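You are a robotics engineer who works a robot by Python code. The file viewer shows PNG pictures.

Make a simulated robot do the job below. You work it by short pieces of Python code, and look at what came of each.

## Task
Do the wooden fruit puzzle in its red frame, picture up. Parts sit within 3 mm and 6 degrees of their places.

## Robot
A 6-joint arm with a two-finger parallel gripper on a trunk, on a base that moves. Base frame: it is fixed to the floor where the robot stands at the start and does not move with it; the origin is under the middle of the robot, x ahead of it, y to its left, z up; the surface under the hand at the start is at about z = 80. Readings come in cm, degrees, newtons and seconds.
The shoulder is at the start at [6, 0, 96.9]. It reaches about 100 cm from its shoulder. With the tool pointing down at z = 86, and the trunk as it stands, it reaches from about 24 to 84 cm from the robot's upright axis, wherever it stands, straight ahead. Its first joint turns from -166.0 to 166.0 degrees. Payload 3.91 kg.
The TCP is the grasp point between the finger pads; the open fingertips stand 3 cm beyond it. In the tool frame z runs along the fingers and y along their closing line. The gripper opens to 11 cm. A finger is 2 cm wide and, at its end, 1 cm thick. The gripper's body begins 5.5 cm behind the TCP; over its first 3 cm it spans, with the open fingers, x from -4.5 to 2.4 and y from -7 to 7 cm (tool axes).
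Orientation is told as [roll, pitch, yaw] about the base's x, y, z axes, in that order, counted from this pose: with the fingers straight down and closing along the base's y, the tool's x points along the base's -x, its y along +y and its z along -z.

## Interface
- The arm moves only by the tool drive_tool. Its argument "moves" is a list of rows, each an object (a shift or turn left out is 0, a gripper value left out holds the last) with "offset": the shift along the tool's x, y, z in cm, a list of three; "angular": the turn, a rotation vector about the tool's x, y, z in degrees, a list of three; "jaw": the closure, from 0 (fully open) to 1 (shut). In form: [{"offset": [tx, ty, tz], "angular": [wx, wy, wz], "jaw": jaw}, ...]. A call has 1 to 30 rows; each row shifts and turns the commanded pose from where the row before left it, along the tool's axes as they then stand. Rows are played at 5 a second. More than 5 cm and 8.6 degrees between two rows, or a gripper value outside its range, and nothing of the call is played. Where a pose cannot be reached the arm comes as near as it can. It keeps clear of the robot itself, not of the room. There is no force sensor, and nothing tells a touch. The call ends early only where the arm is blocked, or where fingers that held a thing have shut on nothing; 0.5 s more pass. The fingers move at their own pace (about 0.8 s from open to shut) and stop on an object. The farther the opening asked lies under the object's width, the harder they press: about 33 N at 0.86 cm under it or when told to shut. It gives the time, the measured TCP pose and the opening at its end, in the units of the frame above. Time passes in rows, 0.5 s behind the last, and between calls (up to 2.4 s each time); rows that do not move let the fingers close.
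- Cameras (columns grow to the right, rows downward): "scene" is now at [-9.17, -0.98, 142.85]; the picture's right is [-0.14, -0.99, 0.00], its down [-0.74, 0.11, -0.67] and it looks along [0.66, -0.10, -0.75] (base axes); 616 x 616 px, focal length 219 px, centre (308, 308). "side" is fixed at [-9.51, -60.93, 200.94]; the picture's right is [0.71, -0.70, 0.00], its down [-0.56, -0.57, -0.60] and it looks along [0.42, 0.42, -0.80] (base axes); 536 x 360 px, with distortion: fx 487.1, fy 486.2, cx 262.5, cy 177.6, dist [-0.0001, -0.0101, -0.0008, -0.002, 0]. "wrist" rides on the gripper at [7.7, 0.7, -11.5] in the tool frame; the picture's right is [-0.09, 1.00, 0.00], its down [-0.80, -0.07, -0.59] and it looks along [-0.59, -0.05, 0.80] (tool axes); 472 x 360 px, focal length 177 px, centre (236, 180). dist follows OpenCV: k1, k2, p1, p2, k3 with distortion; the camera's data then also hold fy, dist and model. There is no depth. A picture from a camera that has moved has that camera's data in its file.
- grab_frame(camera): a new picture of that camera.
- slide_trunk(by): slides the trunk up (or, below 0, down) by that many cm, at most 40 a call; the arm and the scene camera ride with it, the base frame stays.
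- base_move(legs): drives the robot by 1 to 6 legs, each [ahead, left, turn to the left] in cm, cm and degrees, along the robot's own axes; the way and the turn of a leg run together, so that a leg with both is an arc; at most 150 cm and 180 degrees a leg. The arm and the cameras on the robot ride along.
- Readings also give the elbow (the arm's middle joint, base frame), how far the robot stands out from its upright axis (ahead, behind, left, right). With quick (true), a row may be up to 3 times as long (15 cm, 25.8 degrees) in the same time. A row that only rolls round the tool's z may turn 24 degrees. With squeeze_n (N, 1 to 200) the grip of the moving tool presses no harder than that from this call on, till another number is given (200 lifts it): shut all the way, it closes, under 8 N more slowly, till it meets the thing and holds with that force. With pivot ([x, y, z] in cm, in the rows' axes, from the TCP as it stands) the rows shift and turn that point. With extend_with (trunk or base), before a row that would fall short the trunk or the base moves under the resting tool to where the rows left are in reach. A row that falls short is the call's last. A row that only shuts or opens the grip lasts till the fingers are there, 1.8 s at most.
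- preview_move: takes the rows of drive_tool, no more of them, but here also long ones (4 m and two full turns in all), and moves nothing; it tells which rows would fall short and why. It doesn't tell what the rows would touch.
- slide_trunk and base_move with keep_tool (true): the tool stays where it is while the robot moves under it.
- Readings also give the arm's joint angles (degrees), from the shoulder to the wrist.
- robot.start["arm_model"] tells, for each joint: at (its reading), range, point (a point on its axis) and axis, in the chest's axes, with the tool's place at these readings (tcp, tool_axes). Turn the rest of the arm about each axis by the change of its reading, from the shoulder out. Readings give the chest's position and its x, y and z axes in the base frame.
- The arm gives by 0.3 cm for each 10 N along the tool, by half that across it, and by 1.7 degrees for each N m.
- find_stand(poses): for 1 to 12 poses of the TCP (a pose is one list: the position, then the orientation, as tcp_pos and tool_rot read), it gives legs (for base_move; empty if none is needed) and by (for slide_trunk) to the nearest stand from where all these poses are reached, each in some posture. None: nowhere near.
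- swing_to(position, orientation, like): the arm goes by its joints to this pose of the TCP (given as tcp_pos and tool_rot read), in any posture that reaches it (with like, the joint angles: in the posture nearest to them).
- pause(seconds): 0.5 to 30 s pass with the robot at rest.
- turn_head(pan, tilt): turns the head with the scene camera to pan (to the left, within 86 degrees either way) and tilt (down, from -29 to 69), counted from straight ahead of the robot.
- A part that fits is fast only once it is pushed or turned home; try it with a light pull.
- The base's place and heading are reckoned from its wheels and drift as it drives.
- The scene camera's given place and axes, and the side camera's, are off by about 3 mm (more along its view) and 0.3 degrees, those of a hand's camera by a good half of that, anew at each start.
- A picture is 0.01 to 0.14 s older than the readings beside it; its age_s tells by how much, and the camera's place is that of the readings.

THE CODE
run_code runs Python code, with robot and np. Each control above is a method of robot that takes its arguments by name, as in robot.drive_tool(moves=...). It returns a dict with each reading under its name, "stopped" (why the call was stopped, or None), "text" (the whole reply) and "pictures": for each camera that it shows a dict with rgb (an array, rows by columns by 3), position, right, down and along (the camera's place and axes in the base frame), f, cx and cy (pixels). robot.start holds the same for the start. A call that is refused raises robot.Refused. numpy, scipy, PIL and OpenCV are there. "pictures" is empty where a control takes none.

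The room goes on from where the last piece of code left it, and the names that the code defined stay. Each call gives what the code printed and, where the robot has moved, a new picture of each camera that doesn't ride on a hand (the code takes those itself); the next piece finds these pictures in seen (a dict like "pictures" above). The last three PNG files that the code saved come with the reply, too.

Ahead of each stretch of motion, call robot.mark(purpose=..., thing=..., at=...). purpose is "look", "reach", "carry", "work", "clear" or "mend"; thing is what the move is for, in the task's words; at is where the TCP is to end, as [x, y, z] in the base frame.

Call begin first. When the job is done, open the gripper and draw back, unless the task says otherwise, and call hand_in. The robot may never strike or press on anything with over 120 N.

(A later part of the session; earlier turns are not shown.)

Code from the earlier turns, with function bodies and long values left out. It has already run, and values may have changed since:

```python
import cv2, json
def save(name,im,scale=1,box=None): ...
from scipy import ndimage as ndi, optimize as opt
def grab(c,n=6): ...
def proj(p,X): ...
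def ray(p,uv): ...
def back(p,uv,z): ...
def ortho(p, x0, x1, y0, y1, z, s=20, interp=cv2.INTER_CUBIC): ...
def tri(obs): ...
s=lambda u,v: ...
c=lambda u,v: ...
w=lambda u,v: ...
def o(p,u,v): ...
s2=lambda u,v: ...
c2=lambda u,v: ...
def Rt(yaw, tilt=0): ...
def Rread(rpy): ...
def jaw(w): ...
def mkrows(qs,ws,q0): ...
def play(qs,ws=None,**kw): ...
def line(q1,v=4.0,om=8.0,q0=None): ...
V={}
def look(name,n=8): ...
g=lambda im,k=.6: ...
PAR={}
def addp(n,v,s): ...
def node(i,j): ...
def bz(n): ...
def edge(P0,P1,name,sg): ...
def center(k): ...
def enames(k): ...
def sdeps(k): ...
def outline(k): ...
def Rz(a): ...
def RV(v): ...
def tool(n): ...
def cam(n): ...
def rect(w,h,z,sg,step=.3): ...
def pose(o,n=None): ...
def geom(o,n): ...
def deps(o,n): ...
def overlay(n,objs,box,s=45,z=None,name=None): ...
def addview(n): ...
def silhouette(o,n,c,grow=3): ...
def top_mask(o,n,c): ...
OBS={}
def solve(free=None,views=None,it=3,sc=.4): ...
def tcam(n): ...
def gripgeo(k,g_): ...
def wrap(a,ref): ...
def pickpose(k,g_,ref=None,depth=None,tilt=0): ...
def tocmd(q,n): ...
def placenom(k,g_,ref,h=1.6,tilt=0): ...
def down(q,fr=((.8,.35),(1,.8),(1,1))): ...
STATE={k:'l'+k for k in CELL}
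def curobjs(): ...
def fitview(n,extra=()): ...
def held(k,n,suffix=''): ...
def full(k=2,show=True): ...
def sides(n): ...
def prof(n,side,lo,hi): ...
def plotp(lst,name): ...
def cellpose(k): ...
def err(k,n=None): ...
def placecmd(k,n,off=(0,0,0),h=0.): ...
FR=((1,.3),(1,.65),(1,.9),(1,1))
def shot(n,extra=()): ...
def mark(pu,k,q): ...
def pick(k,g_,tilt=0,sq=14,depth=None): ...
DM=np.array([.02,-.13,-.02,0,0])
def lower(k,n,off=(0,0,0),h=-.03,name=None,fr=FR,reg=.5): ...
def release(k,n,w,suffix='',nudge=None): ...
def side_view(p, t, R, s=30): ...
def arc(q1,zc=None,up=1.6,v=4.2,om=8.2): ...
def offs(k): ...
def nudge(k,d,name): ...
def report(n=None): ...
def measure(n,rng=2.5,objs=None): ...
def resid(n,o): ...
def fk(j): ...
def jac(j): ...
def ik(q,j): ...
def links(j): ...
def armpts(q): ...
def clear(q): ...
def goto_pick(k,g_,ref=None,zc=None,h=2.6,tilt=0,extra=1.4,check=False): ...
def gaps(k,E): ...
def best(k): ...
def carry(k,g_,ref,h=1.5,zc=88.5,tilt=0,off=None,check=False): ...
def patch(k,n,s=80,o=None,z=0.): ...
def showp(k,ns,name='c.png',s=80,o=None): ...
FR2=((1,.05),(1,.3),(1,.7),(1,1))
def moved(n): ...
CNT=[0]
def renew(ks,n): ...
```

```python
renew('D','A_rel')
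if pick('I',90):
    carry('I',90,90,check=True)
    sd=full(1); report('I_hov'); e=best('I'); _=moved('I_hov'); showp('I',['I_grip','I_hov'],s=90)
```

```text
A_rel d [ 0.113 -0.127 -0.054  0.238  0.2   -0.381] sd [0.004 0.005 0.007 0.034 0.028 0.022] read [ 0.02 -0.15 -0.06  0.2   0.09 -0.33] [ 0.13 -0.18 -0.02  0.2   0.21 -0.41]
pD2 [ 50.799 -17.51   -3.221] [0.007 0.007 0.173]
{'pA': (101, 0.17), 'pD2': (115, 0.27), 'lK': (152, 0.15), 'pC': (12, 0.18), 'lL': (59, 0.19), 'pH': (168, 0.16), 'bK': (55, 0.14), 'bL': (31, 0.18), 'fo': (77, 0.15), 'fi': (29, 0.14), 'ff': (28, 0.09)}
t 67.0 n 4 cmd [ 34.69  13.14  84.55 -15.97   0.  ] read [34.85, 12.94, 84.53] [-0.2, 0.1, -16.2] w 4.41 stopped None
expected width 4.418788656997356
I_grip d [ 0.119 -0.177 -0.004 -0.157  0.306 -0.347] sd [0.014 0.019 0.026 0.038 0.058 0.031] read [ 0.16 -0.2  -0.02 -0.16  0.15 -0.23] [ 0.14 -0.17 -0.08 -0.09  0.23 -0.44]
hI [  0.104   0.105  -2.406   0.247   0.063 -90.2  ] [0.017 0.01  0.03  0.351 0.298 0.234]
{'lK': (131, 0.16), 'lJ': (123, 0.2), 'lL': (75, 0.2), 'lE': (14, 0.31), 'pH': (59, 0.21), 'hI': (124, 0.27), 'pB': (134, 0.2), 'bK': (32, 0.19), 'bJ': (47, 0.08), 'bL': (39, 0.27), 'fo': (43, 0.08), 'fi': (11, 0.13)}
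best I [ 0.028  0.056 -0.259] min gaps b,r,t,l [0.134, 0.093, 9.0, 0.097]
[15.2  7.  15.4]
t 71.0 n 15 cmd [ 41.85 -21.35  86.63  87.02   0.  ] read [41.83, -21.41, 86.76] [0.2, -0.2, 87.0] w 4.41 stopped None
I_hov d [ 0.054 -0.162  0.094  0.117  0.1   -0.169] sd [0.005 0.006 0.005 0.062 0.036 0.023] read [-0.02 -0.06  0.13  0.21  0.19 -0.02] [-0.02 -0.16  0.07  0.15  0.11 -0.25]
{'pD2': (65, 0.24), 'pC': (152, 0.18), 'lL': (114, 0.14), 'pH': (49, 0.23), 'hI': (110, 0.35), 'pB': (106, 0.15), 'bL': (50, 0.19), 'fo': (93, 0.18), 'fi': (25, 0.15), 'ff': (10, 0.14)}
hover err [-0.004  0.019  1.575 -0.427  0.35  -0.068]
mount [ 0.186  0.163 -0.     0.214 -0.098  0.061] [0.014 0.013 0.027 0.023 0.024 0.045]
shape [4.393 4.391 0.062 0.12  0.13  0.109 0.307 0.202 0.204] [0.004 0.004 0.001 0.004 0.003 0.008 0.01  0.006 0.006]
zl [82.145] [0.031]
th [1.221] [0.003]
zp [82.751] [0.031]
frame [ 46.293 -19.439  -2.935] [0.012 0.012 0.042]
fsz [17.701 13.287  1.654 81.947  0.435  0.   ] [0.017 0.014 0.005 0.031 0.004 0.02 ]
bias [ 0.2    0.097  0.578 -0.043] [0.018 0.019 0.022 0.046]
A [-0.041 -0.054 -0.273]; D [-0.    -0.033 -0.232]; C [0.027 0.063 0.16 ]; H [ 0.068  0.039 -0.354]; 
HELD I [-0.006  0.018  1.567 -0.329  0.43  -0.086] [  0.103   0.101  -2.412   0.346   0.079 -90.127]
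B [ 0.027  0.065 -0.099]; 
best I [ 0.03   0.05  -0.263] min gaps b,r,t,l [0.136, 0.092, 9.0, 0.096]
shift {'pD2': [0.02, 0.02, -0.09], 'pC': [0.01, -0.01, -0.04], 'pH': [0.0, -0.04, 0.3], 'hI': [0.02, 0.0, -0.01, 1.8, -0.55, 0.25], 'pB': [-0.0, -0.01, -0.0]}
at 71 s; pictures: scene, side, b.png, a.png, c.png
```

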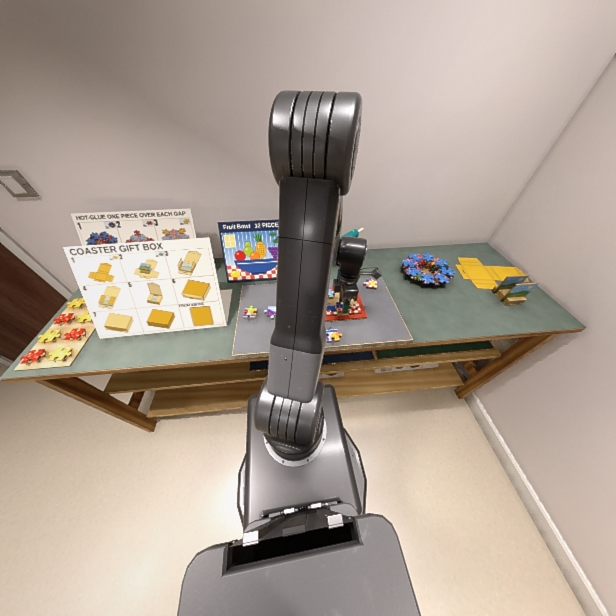

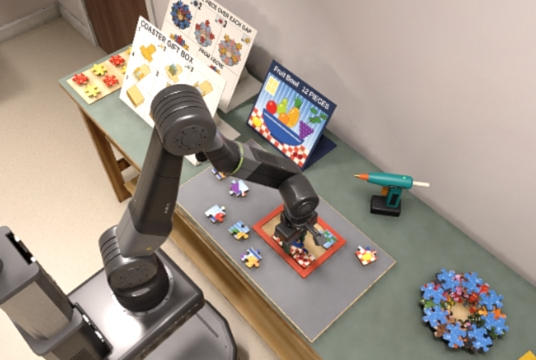

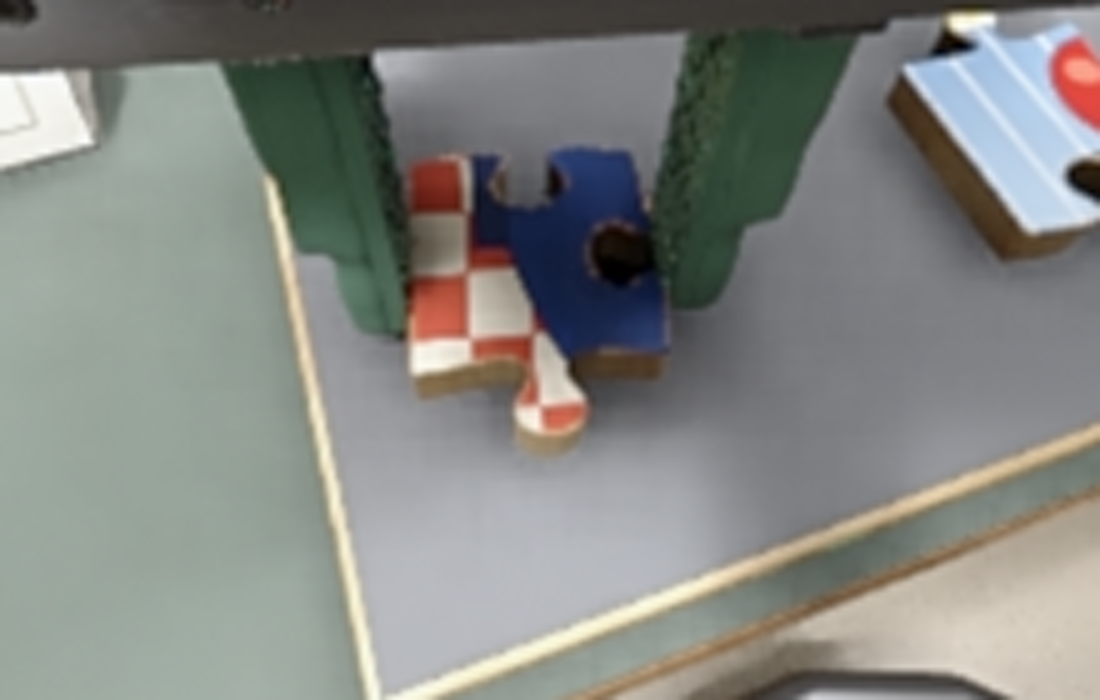

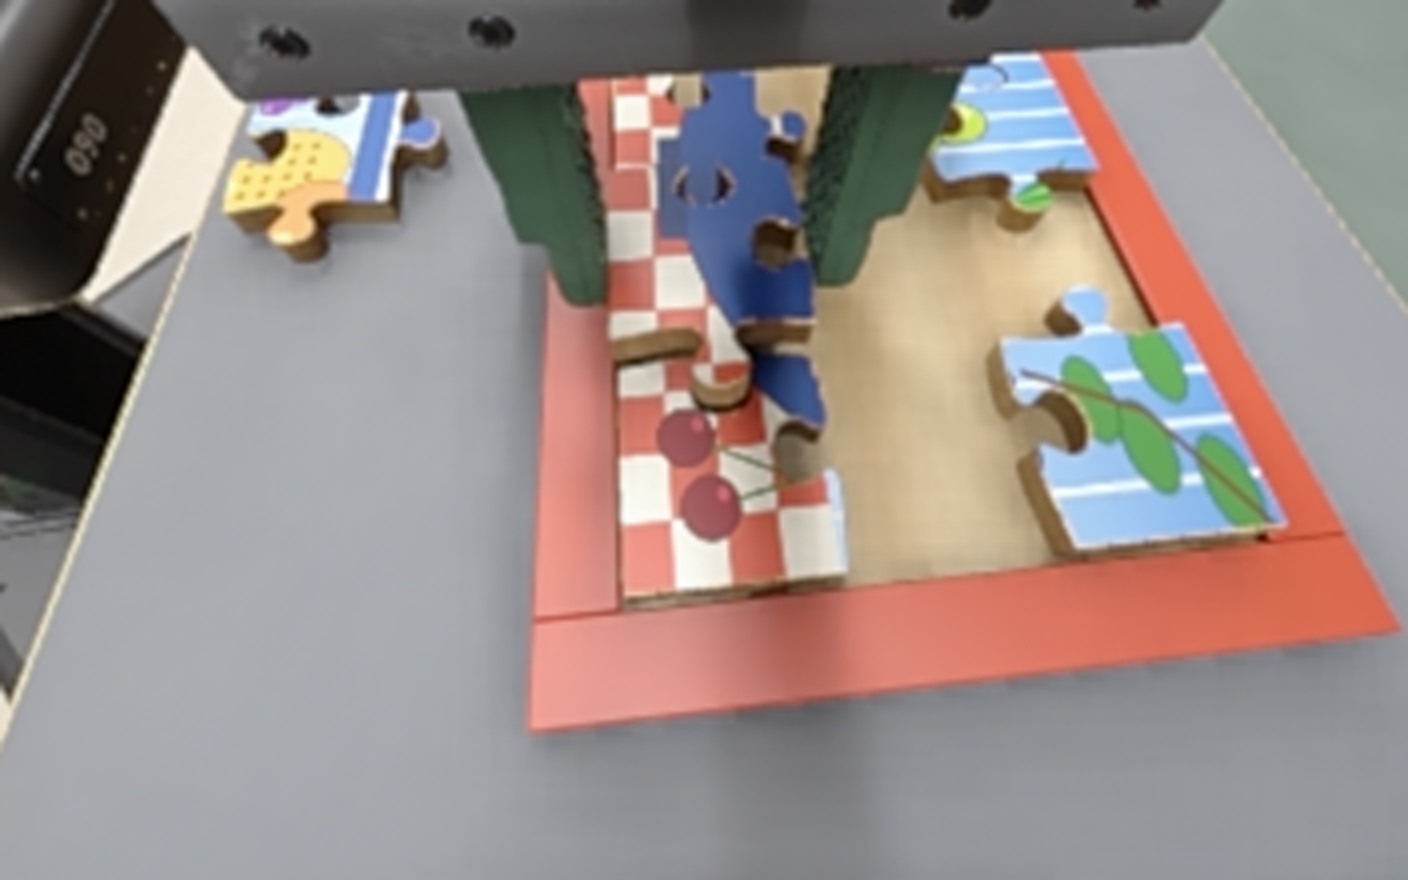

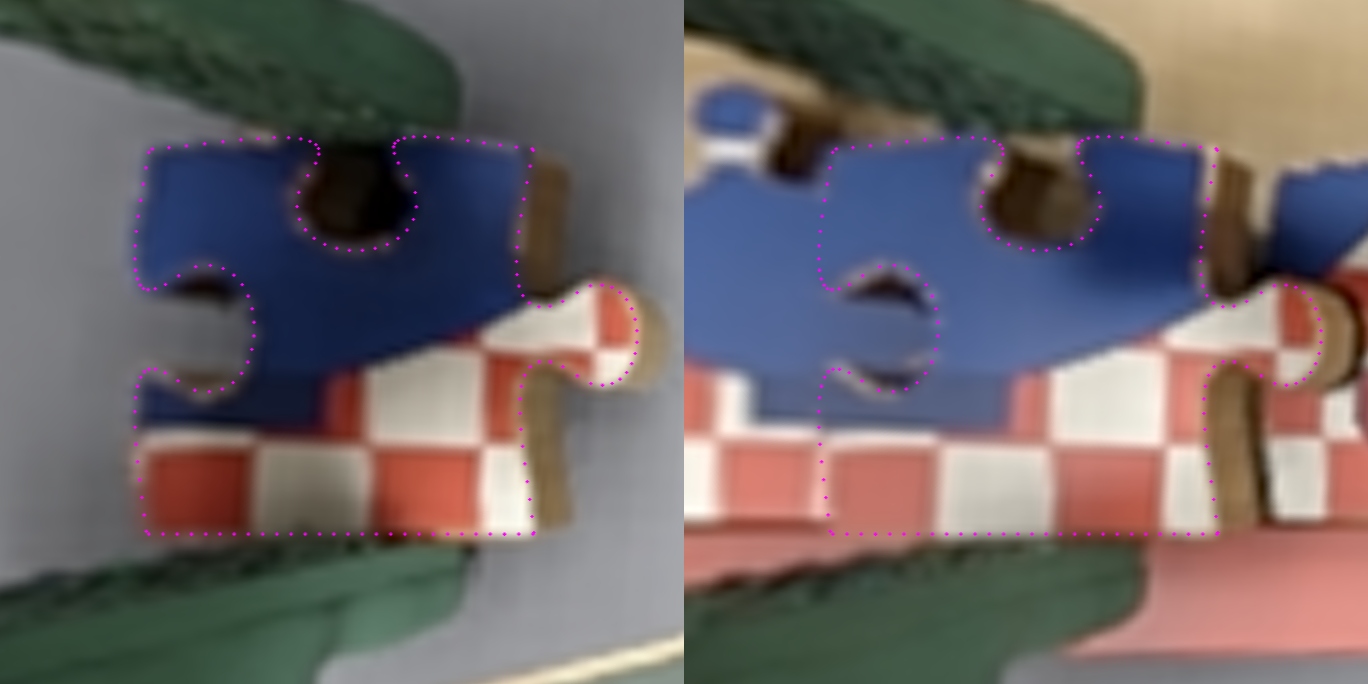

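```python
def inner_shift(k,n0,n1):
    # has the picture on the held piece moved between two hand pictures? (px, affine at the piece's rim)
    c=cam(n0); m=cv2.erode(top_mask(STATE[k],n0,c),np.ones((3,3),np.uint8))&(1-V[n0]['mask'])
    def hp(n):
        a=np.log(V[n]['rgb'].astype(np.float32)+12); return cv2.GaussianBlur(a,(0,0),.6)-cv2.GaussianBlur(a,(0,0),1.4)
    A_,B_=hp(n0),hp(n1); m=cv2.erode(m,np.ones((3,3),np.uint8)); yy,xx=np.nonzero(m); u=(xx-xx.mean())/22; v=(yy-yy.mean())/22
    def f(x):
        X=xx+x[0]+x[2]*u+x[3]*v; Y=yy+x[1]+x[4]*u+x[5]*v
        return np.r_[np.concatenate([ndi.map_coordinates(B_[...,i],[Y,X],order=1)*x[6]-A_[yy,xx,i] for i in range(3)]),.03*x[:6]]
    x=opt.least_squares(f,np.r_[np.full(6,.01),1],loss='soft_l1',f_scale=.03,diff_step=None).x
    print('slip px',x[:6].round(2)); return np.abs(x[:6]).max()
def insert(k,h1=.8,h2=-.04):
    e=best(k); lower(k,k+'_hov',e,h=h1,name=k+'_mid',fr=FR2,reg=.2); moved(k+'_mid')
    sl=inner_shift(k,k+'_hov',k+'_mid'); z=err(k,k+'_mid')[2]
    if sl>.45 or z>h1+.17: print('CHECK'); return False
    if h2 is not None:
        lower(k,k+'_mid',e,h=h2,fr=((1,.2),(1,.65),(1,1)),reg=.2); moved(k+'_set'); inner_shift(k,k+'_hov',k+'_set')
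    return True
inner_shift('I','I_grip','I_hov')
insert('I')
```

```text
slip px [ 0.2   0.06 -0.28 -0.   -0.05 -0.27]
best I [ 0.03   0.05  -0.263] min gaps b,r,t,l [0.136, 0.092, 9.0, 0.096]
t 72.3 n 4 cmd [ 41.88 -21.33  85.88  87.07   0.  ] read [41.9, -21.33, 85.94] [0.0, -0.2, 86.8] w 4.41 stopped None
I_mid d [ 0.117 -0.07   0.096  0.104  0.067 -0.249] sd [0.005 0.005 0.005 0.061 0.035 0.023] read [ 0.02 -0.    0.06  0.2  -0.01 -0.27] [ 0.1  -0.08  0.01  0.14  0.15 -0.35]
{'pD2': (62, 0.2), 'pC': (152, 0.19), 'lL': (94, 0.13), 'pH': (40, 0.27), 'hI': (115, 0.26), 'pB': (101, 0.14), 'bL': (50, 0.08), 'fo': (91, 0.19), 'fi': (28, 0.2), 'ff': (10, 0.1)}
set err [ 0.096  0.13   0.812 -0.367  0.416 -0.044]
shift {'pD2': [0.02, -0.0, -0.02], 'pC': [0.01, -0.01, -0.09], 'pH': [-0.03, 0.07, 0.54], 'hI': [0.01, -0.0, -0.0, 1.15, 0.31, 0.21], 'pB': [0.0, -0.0, -0.11]}
slip px [ 0.    0.01 -0.    0.    0.    0.  ]
t 73.2 n 3 cmd [ 41.82 -21.39  85.04  87.15   0.  ] read [41.94, -21.52, 85.09] [0.0, -0.2, 86.8] w 4.41 stopped None
I_set d [ 0.11  -0.096  0.118  0.185  0.107 -0.283] sd [0.005 0.004 0.005 0.06  0.034 0.022] read [ 0.12 -0.13  0.05  0.2  -0.01 -0.35] [ 0.05 -0.06  0.04  0.08  0.07 -0.35]
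{'pD2': (56, 0.19), 'pC': (152, 0.2), 'lL': (69, 0.13), 'pH': (27, 0.04), 'hI': (125, 0.33), 'pB': (96, 0.21), 'bL': (43, 0.13), 'fo': (88, 0.19), 'fi': (23, 0.17), 'ff': (10, 0.13)}
set err [ 0.029  0.039 -0.002 -0.322  0.456 -0.125]
shift {'pD2': [0.02, 0.01, -0.1], 'pC': [0.01, -0.01, -0.02], 'pH': [-0.01, 0.13, 0.18], 'hI': [0.05, -0.0, -0.0, 2.64, -1.12, 0.05], 'pB': [-0.01, 0.01, 0.5]}
slip px [ 0.01  0.03 -0.    0.   -0.   -0.07]
at 73 s; pictures: scene, side, a.png
```

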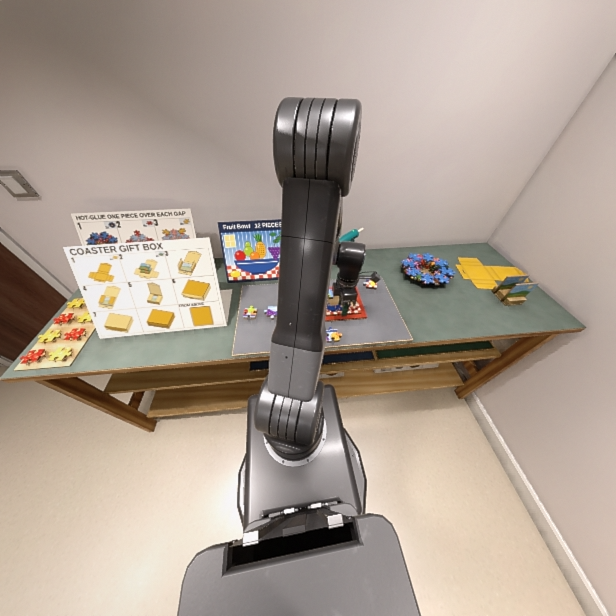

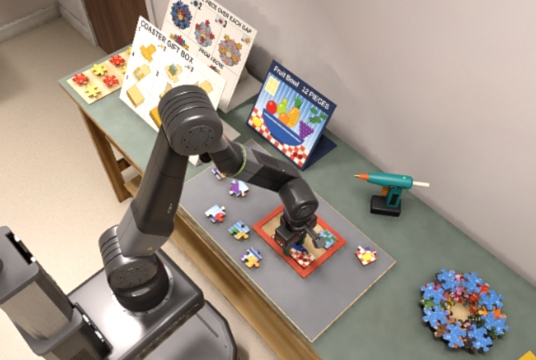

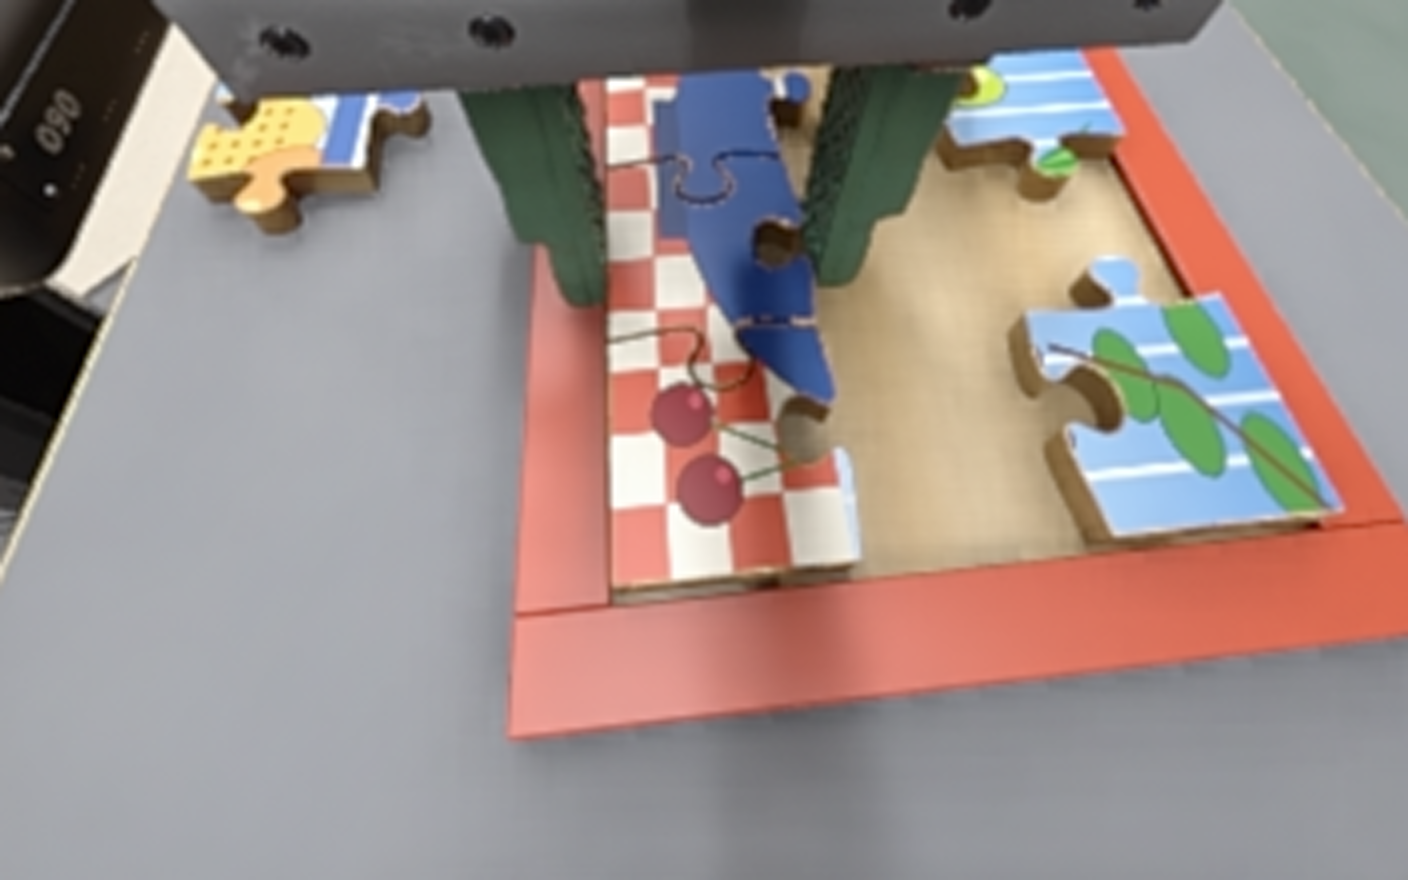

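```python
release('I','I_set',6.8)
for n in('I_mid','I_set'):
    V[n]['objs']=[o for o in V[n]['objs'] if o not in('pH','pB','hI')]
    for o in('pH','pB','hI'): OBS.pop((n,o),None)
renew('HBI','I_rel'); report()
def lower(k,n,off=(0,0,0),h=-.03,name=None,fr=FR,reg=.5):
    q=placecmd(k,n,off,h); d=PAR['v'+n]
    if n.endswith('hov'): q[:2]-=[.025,-.096+.45*(d[1]+.13)-d[1]]; q[3]+=.4*d[5]
    else: q[1]+=.4*(d[1]+.1); q[0]+=.01
    mark('carry',k,q); r=play(down(q,fr)); name=name or k+'_set'; shot(name); print('set err',err(k,name))
goto_pick('G',0,zc=89,check=True)
if pick('G',0):
    carry('G',0,0)
    renew('ADHIB','G_hov'); sd=full(1,False); report('G_hov'); e=best('G'); _=moved('G_hov'); showp('G',['G_grip','G_hov'],s=90); inner_shift('G','G_grip','G_hov')
```

```text
t 74.0 n 1 cmd [ 41.82 -21.39  85.04  87.15   0.  ] read [41.73, -21.5, 85.12] [0.0, -0.2, 86.8] w 6.82 stopped None
I_rel d [ 0.064 -0.103  0.045  0.206  0.08  -0.253] sd [0.004 0.004 0.005 0.06  0.034 0.023] read [-0.09 -0.11  0.08  0.2  -0.01 -0.35] [ 0.23 -0.08 -0.08  0.08  0.07 -0.43]
pI [ 41.817 -21.346  -3.175] [0.009 0.022 0.427]
{'pD2': (41, 0.22), 'pC': (151, 0.18), 'lL': (56, 0.14), 'pH': (24, 0.22), 'pI': (62, 0.17), 'pB': (96, 0.16), 'bL': (27, 0.14), 'fo': (88, 0.17), 'fi': (27, 0.19), 'ff': (10, 0.1)}
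placed I [ 0.023  0.064  0.    -0.24   0.     0.   ]
I_rel d [ 0.054 -0.099  0.048  0.176  0.049 -0.264] sd [0.007 0.005 0.006 0.064 0.04  0.026] read [-0.09 -0.11  0.08  0.2  -0.01 -0.35] [ 0.23 -0.08 -0.08  0.08  0.07 -0.43]
pH3 [ 42.048 -16.934  -2.514] [0.03  0.075 1.222]
pB4 [ 41.584 -25.725  -2.73 ] [0.008 0.006 0.162]
pI5 [ 41.809 -21.341  -3.183] [0.01  0.021 0.421]
{'pD2': (41, 0.22), 'pC': (151, 0.17), 'lL': (56, 0.14), 'pH3': (23, 0.06), 'pI5': (62, 0.17), 'pB4': (95, 0.15), 'bL': (27, 0.16), 'fo': (89, 0.17), 'fi': (30, 0.21), 'ff': (10, 0.09)}
A [-0.041 -0.054 -0.273]; D [-0.    -0.033 -0.232]; C [0.027 0.063 0.16 ]; H [0.028 0.087 0.421]; I [ 0.014  0.068 -0.248]; B [0.014 0.074 0.205]; 
[10.3 12.2 20.1]
t 77.0 n 9 cmd [44.44  4.04 87.15 80.41  0.  ] read [44.52, 3.8, 87.06] [0.1, -0.2, 80.5] w 6.82 stopped None
G_pre d [ 0.118 -0.251 -0.031  0.067  0.103  0.025] sd [0.01  0.011 0.013 0.092 0.081 0.044] read [ 0.08 -0.24 -0.09  0.21  0.07  0.09] [ 0.17 -0.33 -0.15  0.08  0.07  0.01]
{'lK': (9, 0.1), 'lJ': (172, 0.17), 'lF': (35, 0.26), 'lG': (171, 0.15), 'bJ': (41, 0.16), 'bF': (14, 0.25), 'bG': (17, 0.18)}
t 79.3 n 4 cmd [44.4   4.17 84.6  80.39  0.  ] read [44.49, 4.03, 84.63] [0.0, -0.2, 80.4] w 5.4 stopped None
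expected width 5.44542398343896
G_grip d [ 0.085 -0.189 -0.006  0.018 -0.04  -0.019] sd [0.011 0.016 0.024 0.103 0.088 0.076] read [ 0.09 -0.14  0.03  0.2  -0.03  0.01] [ 0.08 -0.21 -0.1  -0.01 -0.17 -0.01]
hG [ 0.053 -0.566 -2.448  0.155  0.123  0.101] [0.016 0.007 0.028 0.336 0.279 0.168]
{'lJ': (172, 0.17), 'hG': (139, 0.15), 'bJ': (44, 0.12)}
best G [ 0.017  0.049 -0.046] min gaps b,r,t,l [0.085, 0.163, 0.1, 9.0]
t 83.1 n 13 cmd [ 45.87 -25.29  86.68  -3.08   0.  ] read [45.84, -25.42, 86.78] [0.0, 0.0, -3.1] w 5.4 stopped None
G_hov d [ 0.032 -0.162  0.074  0.143  0.071  0.142] sd [0.005 0.007 0.011 0.05  0.05  0.021] read [-0.03 -0.13  0.1   0.    0.   -0.02] [-0.04 -0.06  0.11  0.22  0.08 -0.02]
{'pA': (73, 0.15), 'pD2': (33, 0.21), 'pC': (47, 0.19), 'hG': (138, 0.2), 'pH3': (120, 0.19), 'pI5': (69, 0.27), 'pB4': (58, 0.12), 'fo': (107, 0.12), 'fi': (36, 0.09), 'ff': (29, 0.09)}
hover err [-0.034  0.015  1.553  0.096  0.186 -0.304]
G_hov d [ 0.013 -0.155  0.075  0.13  -0.035  0.093] sd [0.007 0.013 0.014 0.071 0.06  0.026] read [-0.03 -0.13  0.1   0.    0.   -0.02] [-0.04 -0.06  0.11  0.22  0.08 -0.02]
pA6 [ 50.995 -13.108  -2.675] [0.013 0.013 0.379]
pD7 [ 50.795 -17.488  -3.43 ] [0.017 0.034 0.924]
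pH8 [ 42.046 -16.912  -2.883] [0.006 0.01  0.16 ]
pI9 [ 41.782 -21.363  -3.098] [0.006 0.017 0.263]
pB10 [ 41.569 -25.706  -3.096] [0.008 0.011 0.211]
{'pA6': (73, 0.09), 'pD7': (33, 0.14), 'pC': (47, 0.2), 'hG': (138, 0.2), 'pH8': (122, 0.21), 'pI9': (68, 0.15), 'pB10': (62, 0.12), 'fo': (107, 0.12), 'fi': (36, 0.12), 'ff': (29, 0.07)}
A [-0.022 -0.032  0.257]; D [ 0.    -0.019 -0.513]; C [0.029 0.061 0.139]; 
HELD G [-0.039  0.022  1.54   0.063  0.088 -0.226] [ 0.063 -0.567 -2.454  0.087  0.137  0.12 ]
H [0.026 0.106 0.066]; I [-0.01   0.046 -0.153]; B [ 0.     0.095 -0.16 ]; 
best G [ 0.009  0.053 -0.159] min gaps b,r,t,l [0.084, 0.162, 0.093, 9.0]
shift {'pA6': [0.0, 0.0, 0.02], 'pD7': [-0.0, -0.0, -0.08], 'pC': [-0.01, 0.0, -0.65], 'hG': [0.0, 0.0, -0.0, -0.31, -0.01, 0.01], 'pH8': [-0.0, -0.0, 0.0], 'pI9': [-0.0, -0.0, 0.01], 'pB10': [-0.0, -0.0, -0.0]}
slip px [ 0.02  0.02  0.04  0.02 -0.01  0.03]
at 83 s; pictures: scene, side, b.png, a.png, c.png
```

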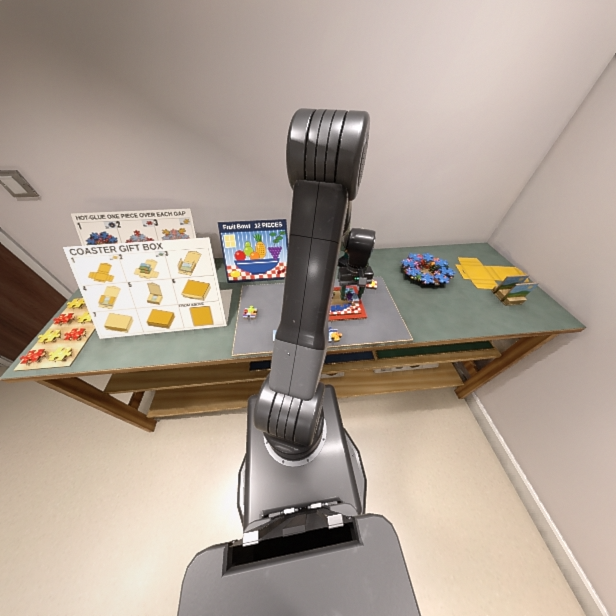

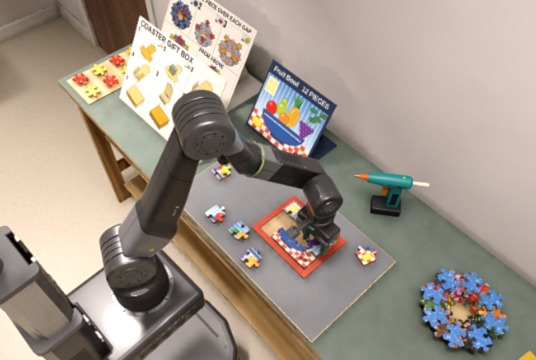

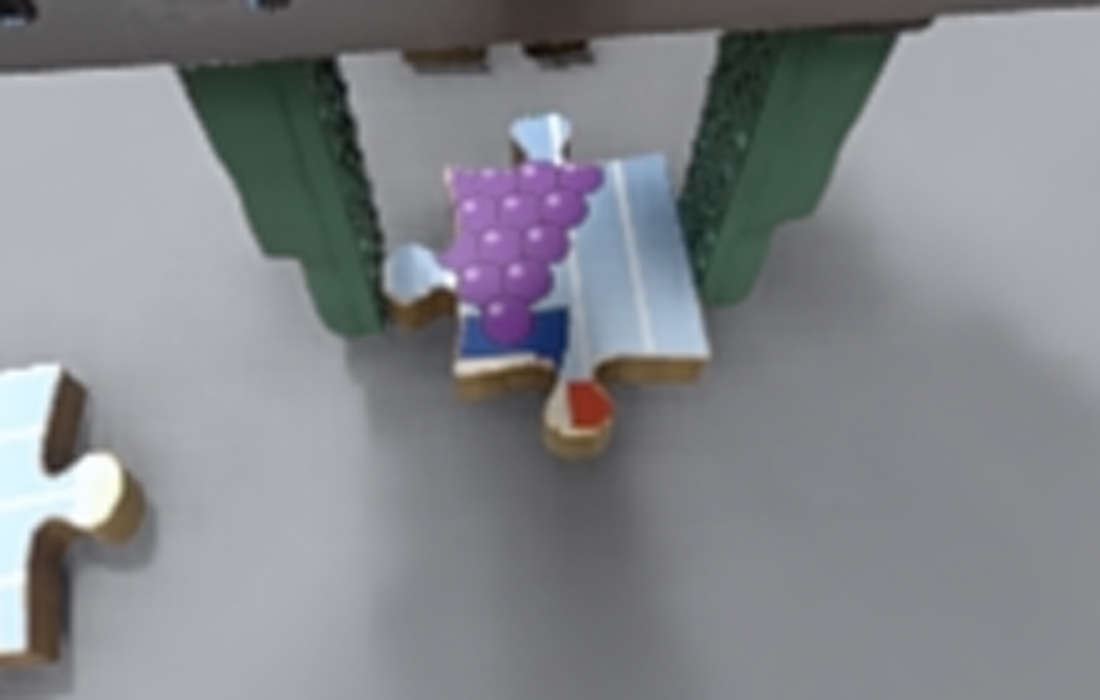

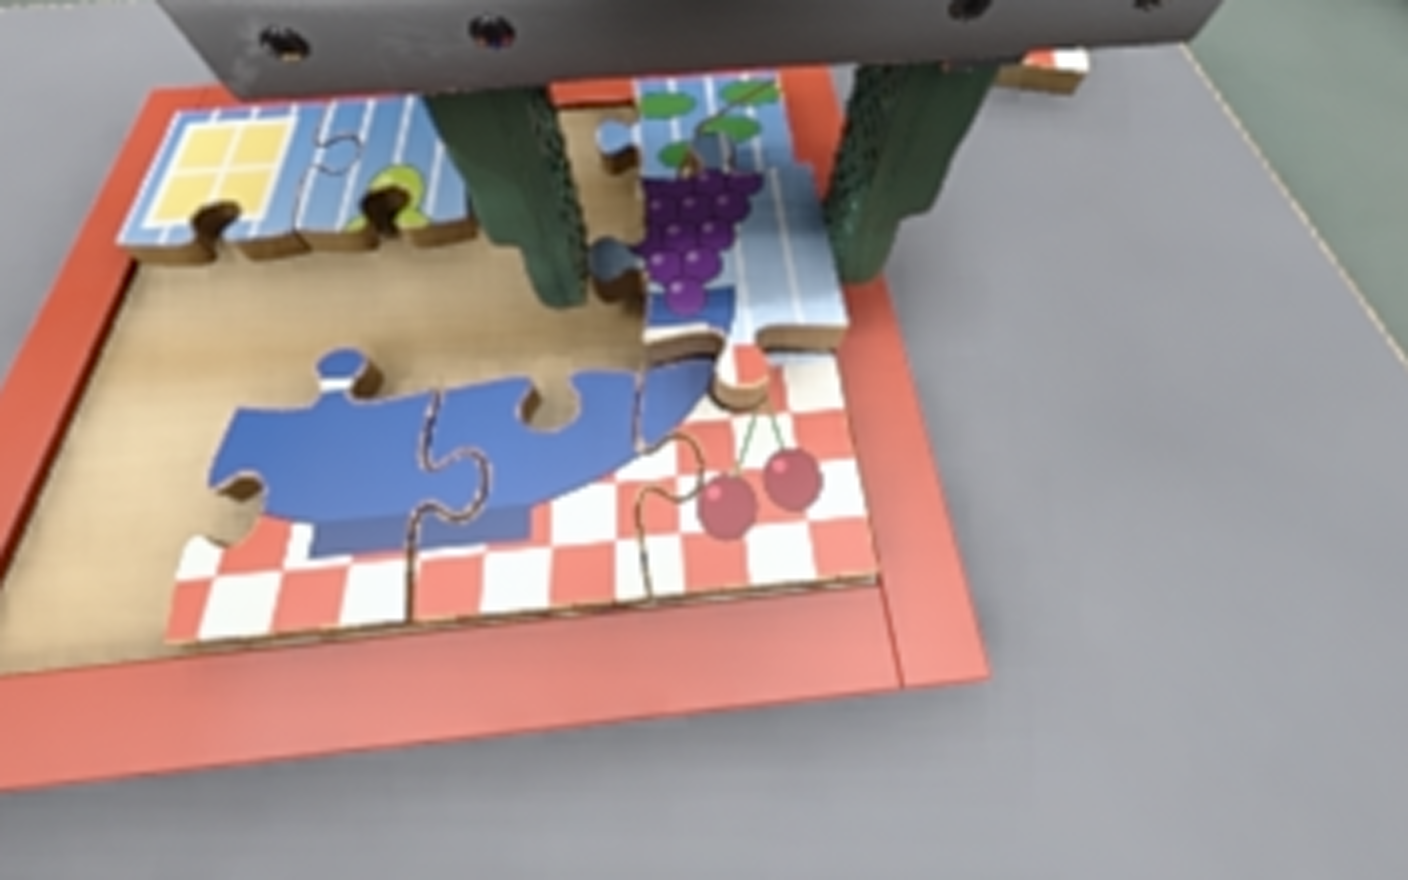

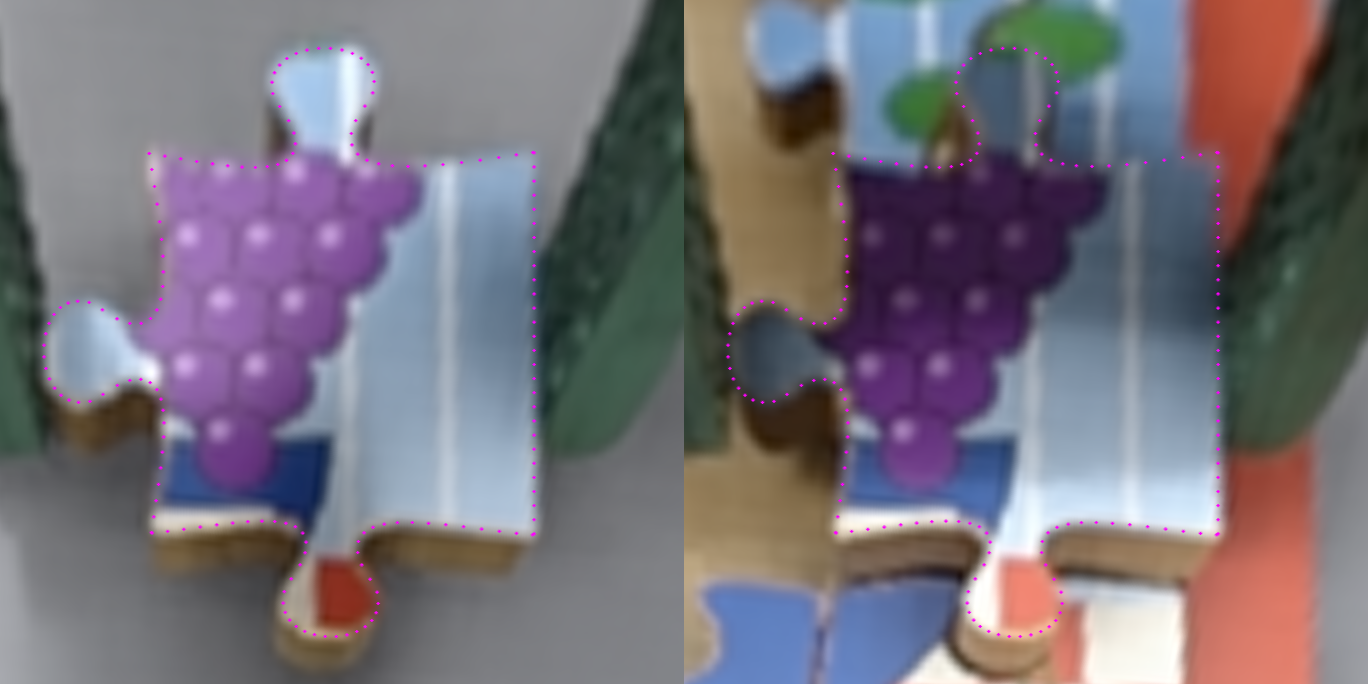

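```python
def drop(*ns):
    for n in ns:
        V[n]['objs']=[o for o in V[n]['objs'] if o[0] not in 'ph']
        for key in [key for key in OBS if key[0]==n and key[1][0] in 'ph']: OBS.pop(key)
print(insert('G'))
```

```text
best G [ 0.009  0.053 -0.159] min gaps b,r,t,l [0.084, 0.162, 0.093, 9.0]
t 84.3 n 4 cmd [ 45.9  -25.3   85.94  -3.28   0.  ] read [46.05, -25.36, 86.09] [0.1, -0.1, -3.5] w 5.4 stopped None
G_mid d [ 0.063 -0.055  0.057  0.18   0.027 -0.23 ] sd [0.004 0.006 0.01  0.047 0.047 0.019] read [ 0.15 -0.06  0.15  0.09 -0.11 -0.22] [ 0.07 -0.04  0.09  0.23  0.05 -0.23]
{'pA6': (76, 0.07), 'pD7': (33, 0.25), 'pC': (44, 0.19), 'hG': (136, 0.19), 'pH8': (121, 0.18), 'pI9': (70, 0.16), 'pB10': (53, 0.13), 'fo': (103, 0.11), 'fi': (36, 0.13), 'ff': (25, 0.08)}
set err [ 0.03   0.105  0.791 -0.43   0.159 -0.275]
shift {'pA6': [-0.01, -0.0, -0.05], 'pD7': [0.03, 0.0, 0.55], 'pC': [-0.02, -0.01, -0.98], 'hG': [0.0, 0.01, -0.0, -0.06, -0.06, 0.08], 'pH8': [-0.0, 0.0, -0.11], 'pI9': [-0.0, -0.01, 0.16], 'pB10': [-0.0, -0.0, -0.03]}
slip px [ 0.01  0.    0.02  0.01  0.01 -0.  ]
t 85.2 n 3 cmd [ 45.88 -25.33  85.11  -3.01   0.  ] read [46.03, -25.46, 85.15] [0.1, -0.1, -3.5] w 5.4 stopped None
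G_set d [ 0.054 -0.064  0.084  0.18   0.031 -0.492] sd [0.004 0.005 0.01  0.043 0.045 0.019] read [ 0.15 -0.13  0.04  0.09 -0.11 -0.49] [ 0.05  0.02 -0.    0.19  0.17 -0.48]
{'pA6': (77, 0.08), 'pD7': (33, 0.13), 'pC': (33, 0.2), 'hG': (138, 0.31), 'pH8': (129, 0.19), 'pI9': (70, 0.18), 'pB10': (52, 0.1), 'fo': (99, 0.11), 'fi': (35, 0.13), 'ff': (25, 0.07)}
set err [ 0.006  0.062 -0.013 -0.422  0.162 -0.275]
shift {'pA6': [-0.0, 0.0, 0.17], 'pD7': [-0.01, 0.01, 0.5], 'pC': [0.03, -0.02, -0.22], 'hG': [0.02, -0.0, -0.01, -0.04, 0.37, -0.05], 'pH8': [0.0, 0.01, -0.25], 'pI9': [-0.0, -0.0, 0.17], 'pB10': [-0.0, -0.0, 0.05]}
slip px [ 0.05  0.07  0.02  0.   -0.01  0.02]
True
at 85 s; pictures: scene, side, a.png
```

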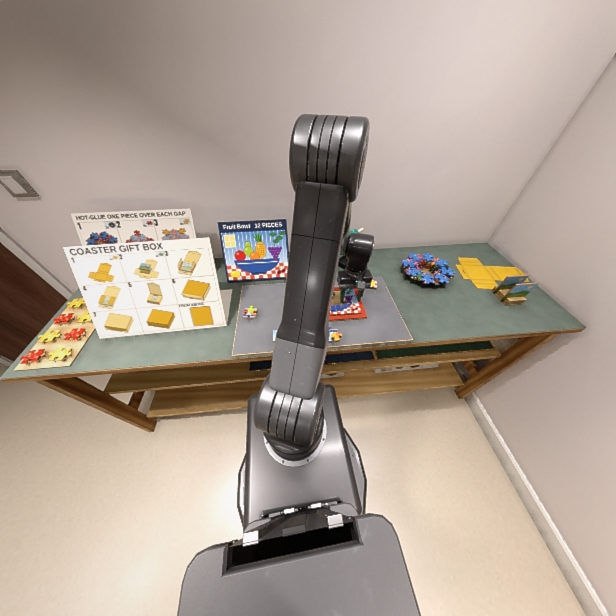

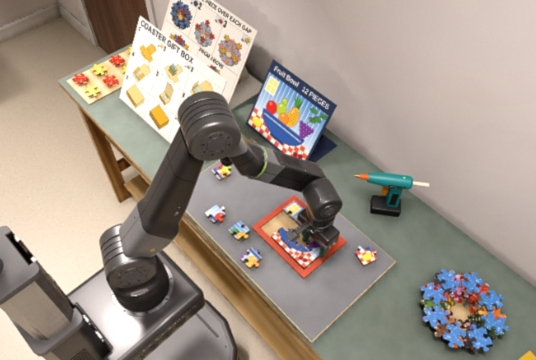

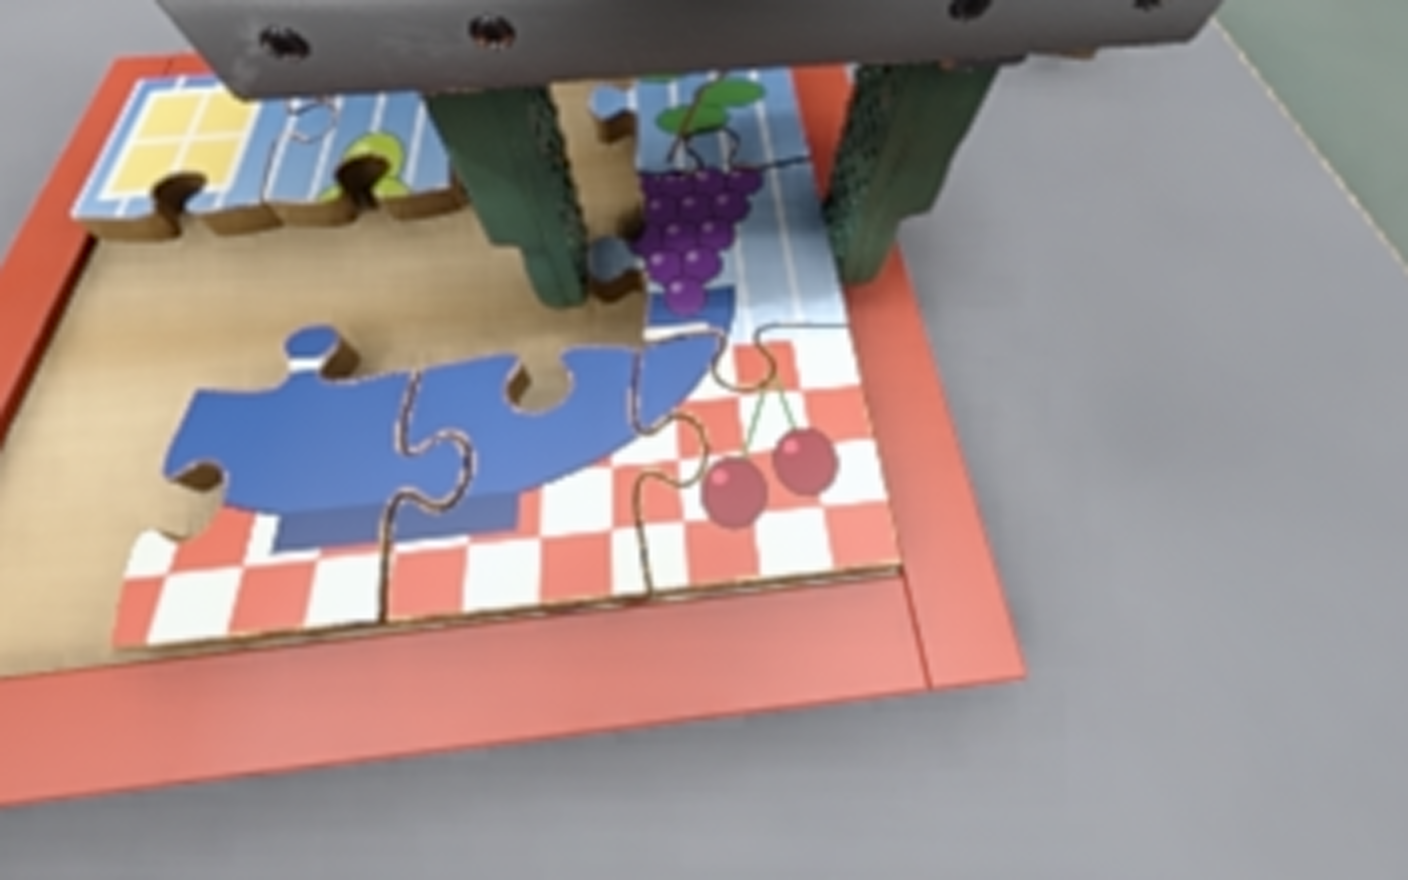

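```python
SHIFT=dict(K=-.42,J=.45)
def gripgeo(k,g_):
    Pn,N,side=outline(k); Q=Pn@Rz(-g_).T; cs=[]
    for s_ in range(4):
        q=Q[side==s_]
        if abs(q[:,1].mean())>1 and len(q)==48: cs.append((q[16:32,0].mean(),3. if abs(q[24,1])<2 else 1.))
    x=sum(a*b for a,b in cs)/sum(b for a,b in cs)+SHIFT.get(k,0)
    y=Q[abs(Q[:,0]-x)<1,1]
    return np.array([x,(y.max()+y.min())/2,0]),y.max()-y.min()
release('G','G_set',6.8); drop('G_mid','G_set'); renew('C','G_rel')
goto_pick('E',-90,zc=88)
if pick('E',-90):
    carry('E',-90,-90)
    sd=full(1,False); report('E_hov'); e=best('E'); _=moved('E_hov'); showp('E',['E_grip','E_hov'],s=90); inner_shift('E','E_grip','E_hov')
```

```text
t 85.9 n 1 cmd [ 45.88 -25.33  85.11  -3.01   0.  ] read [45.93, -25.51, 85.13] [0.2, 0.2, -3.0] w 6.82 stopped None
G_rel d [ 0.032 -0.135 -0.003  0.198  0.099 -0.001] sd [0.004 0.005 0.01  0.044 0.045 0.019] read [ 0.05 -0.18  0.02  0.21  0.19  0.01] [ 0.19 -0.21  0.03  0.18  0.09 -0.02]
pG [ 45.97  -25.998  -2.637] [0.026 0.009 0.459]
{'pA6': (76, 0.09), 'pD7': (13, 0.15), 'pC': (25, 0.21), 'pG': (65, 0.12), 'pH8': (125, 0.2), 'pI9': (69, 0.15), 'pB10': (54, 0.11), 'fo': (99, 0.1), 'fi': (37, 0.12), 'ff': (25, 0.05)}
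placed G [0.018 0.021 0.    0.32  0.    0.   ]
G_rel d [ 0.032 -0.136 -0.004  0.202  0.099 -0.003] sd [0.004 0.005 0.01  0.043 0.046 0.019] read [ 0.05 -0.18  0.02  0.21  0.19  0.01] [ 0.19 -0.21  0.03  0.18  0.09 -0.02]
pC11 [ 50.397 -26.197  -2.266] [0.068 0.024 1.169]
{'pA6': (76, 0.09), 'pD7': (13, 0.15), 'pC11': (26, 0.22), 'pG': (65, 0.12), 'pH8': (125, 0.19), 'pI9': (69, 0.15), 'pB10': (53, 0.1), 'fo': (99, 0.11), 'fi': (37, 0.12), 'ff': (25, 0.06)}
t 87.7 n 6 cmd [ 54.35 -36.22  87.14 -18.83   0.  ] read [54.42, -36.25, 87.05] [0.0, 0.1, -19.0] w 6.82 stopped None
E_pre d [ 0.057 -0.066 -0.037  0.205  0.217 -0.16 ] sd [0.012 0.006 0.014 0.054 0.1   0.029] read [ 0.07 -0.03 -0.09  0.03  0.09 -0.17] [ 0.02 -0.09 -0.2   0.15  0.19 -0.27]
{'pD7': (40, 0.18), 'pC11': (104, 0.28), 'pG': (11, 0.44), 'lE': (150, 0.24), 'bE': (34, 0.12), 'fo': (51, 0.11)}
t 89.8 n 4 cmd [ 54.37 -36.28  84.6  -18.67   0.  ] read [54.25, -36.3, 84.57] [0.2, 0.1, -19.1] w 5.36 stopped None
expected width 5.386452552210795
E_grip d [ 0.111  0.022 -0.094  0.217  0.112 -0.161] sd [0.013 0.007 0.022 0.085 0.098 0.057] read [-0.12 -0.02 -0.03  0.22  0.03 -0.43] [ 0.01  0.09 -0.21  0.32  0.16 -0.38]
hE [ 0.186 -0.536 -2.366 -0.112 -0.078 90.157] [0.016 0.009 0.027 0.361 0.286 0.233]
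{'pC11': (105, 0.22), 'hE': (115, 0.22), 'fo': (45, 0.21), 'ff': (10, 0.11)}
best E [0.016 0.053 0.021] min gaps b,r,t,l [0.13, 0.06, 9.0, 0.061]
t 92.7 n 12 cmd [ 42.73 -12.29  86.6  -93.09   0.  ] read [42.78, -12.29, 86.66] [-0.1, 0.0, -93.0] w 5.36 stopped None
E_hov d [ 0.002 -0.03   0.067  0.085  0.046  0.121] sd [0.008 0.006 0.005 0.06  0.044 0.021] read [0.05 0.   0.06 0.01 0.1  0.09] [ 0.05 -0.05  0.06  0.03 -0.13  0.07]
{'pA6': (96, 0.17), 'pD7': (19, 0.18), 'lK': (172, 0.17), 'lJ': (15, 0.34), 'lL': (130, 0.15), 'hE': (111, 0.26), 'pH8': (41, 0.32), 'bK': (34, 0.13), 'bJ': (9, 0.23), 'bL': (41, 0.18), 'fo': (71, 0.13), 'fi': (22, 0.15)}
hover err [-0.071  0.141  1.547  0.142  0.162 -0.013]
A [-0.03  -0.048  0.07 ]; D [ 0.001 -0.04  -0.42 ]; C [0.012 0.052 0.062]; G [-0.007  0.015 -0.039]; 
HELD E [-0.071  0.133  1.539  0.124  0.209 -0.001] [ 0.19  -0.534 -2.369 -0.176 -0.076 90.156]
H [ 0.026  0.105 -0.046]; I [-0.011  0.041 -0.03 ]; B [-0.001  0.088 -0.1  ]; 
best E [ 0.017  0.052 -0.005] min gaps b,r,t,l [0.132, 0.061, 9.0, 0.063]
shift {'pA6': [-0.0, -0.01, -0.11], 'pD7': [0.02, -0.0, 0.22], 'hE': [0.01, 0.0, -0.0, -0.12, -0.06, 0.0], 'pH8': [0.02, 0.1, -1.06]}
slip px [ 0.02 -0.04  0.01 -0.06 -0.03  0.05]
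at 93 s; pictures: scene, side, b.png, a.png, c.png
```

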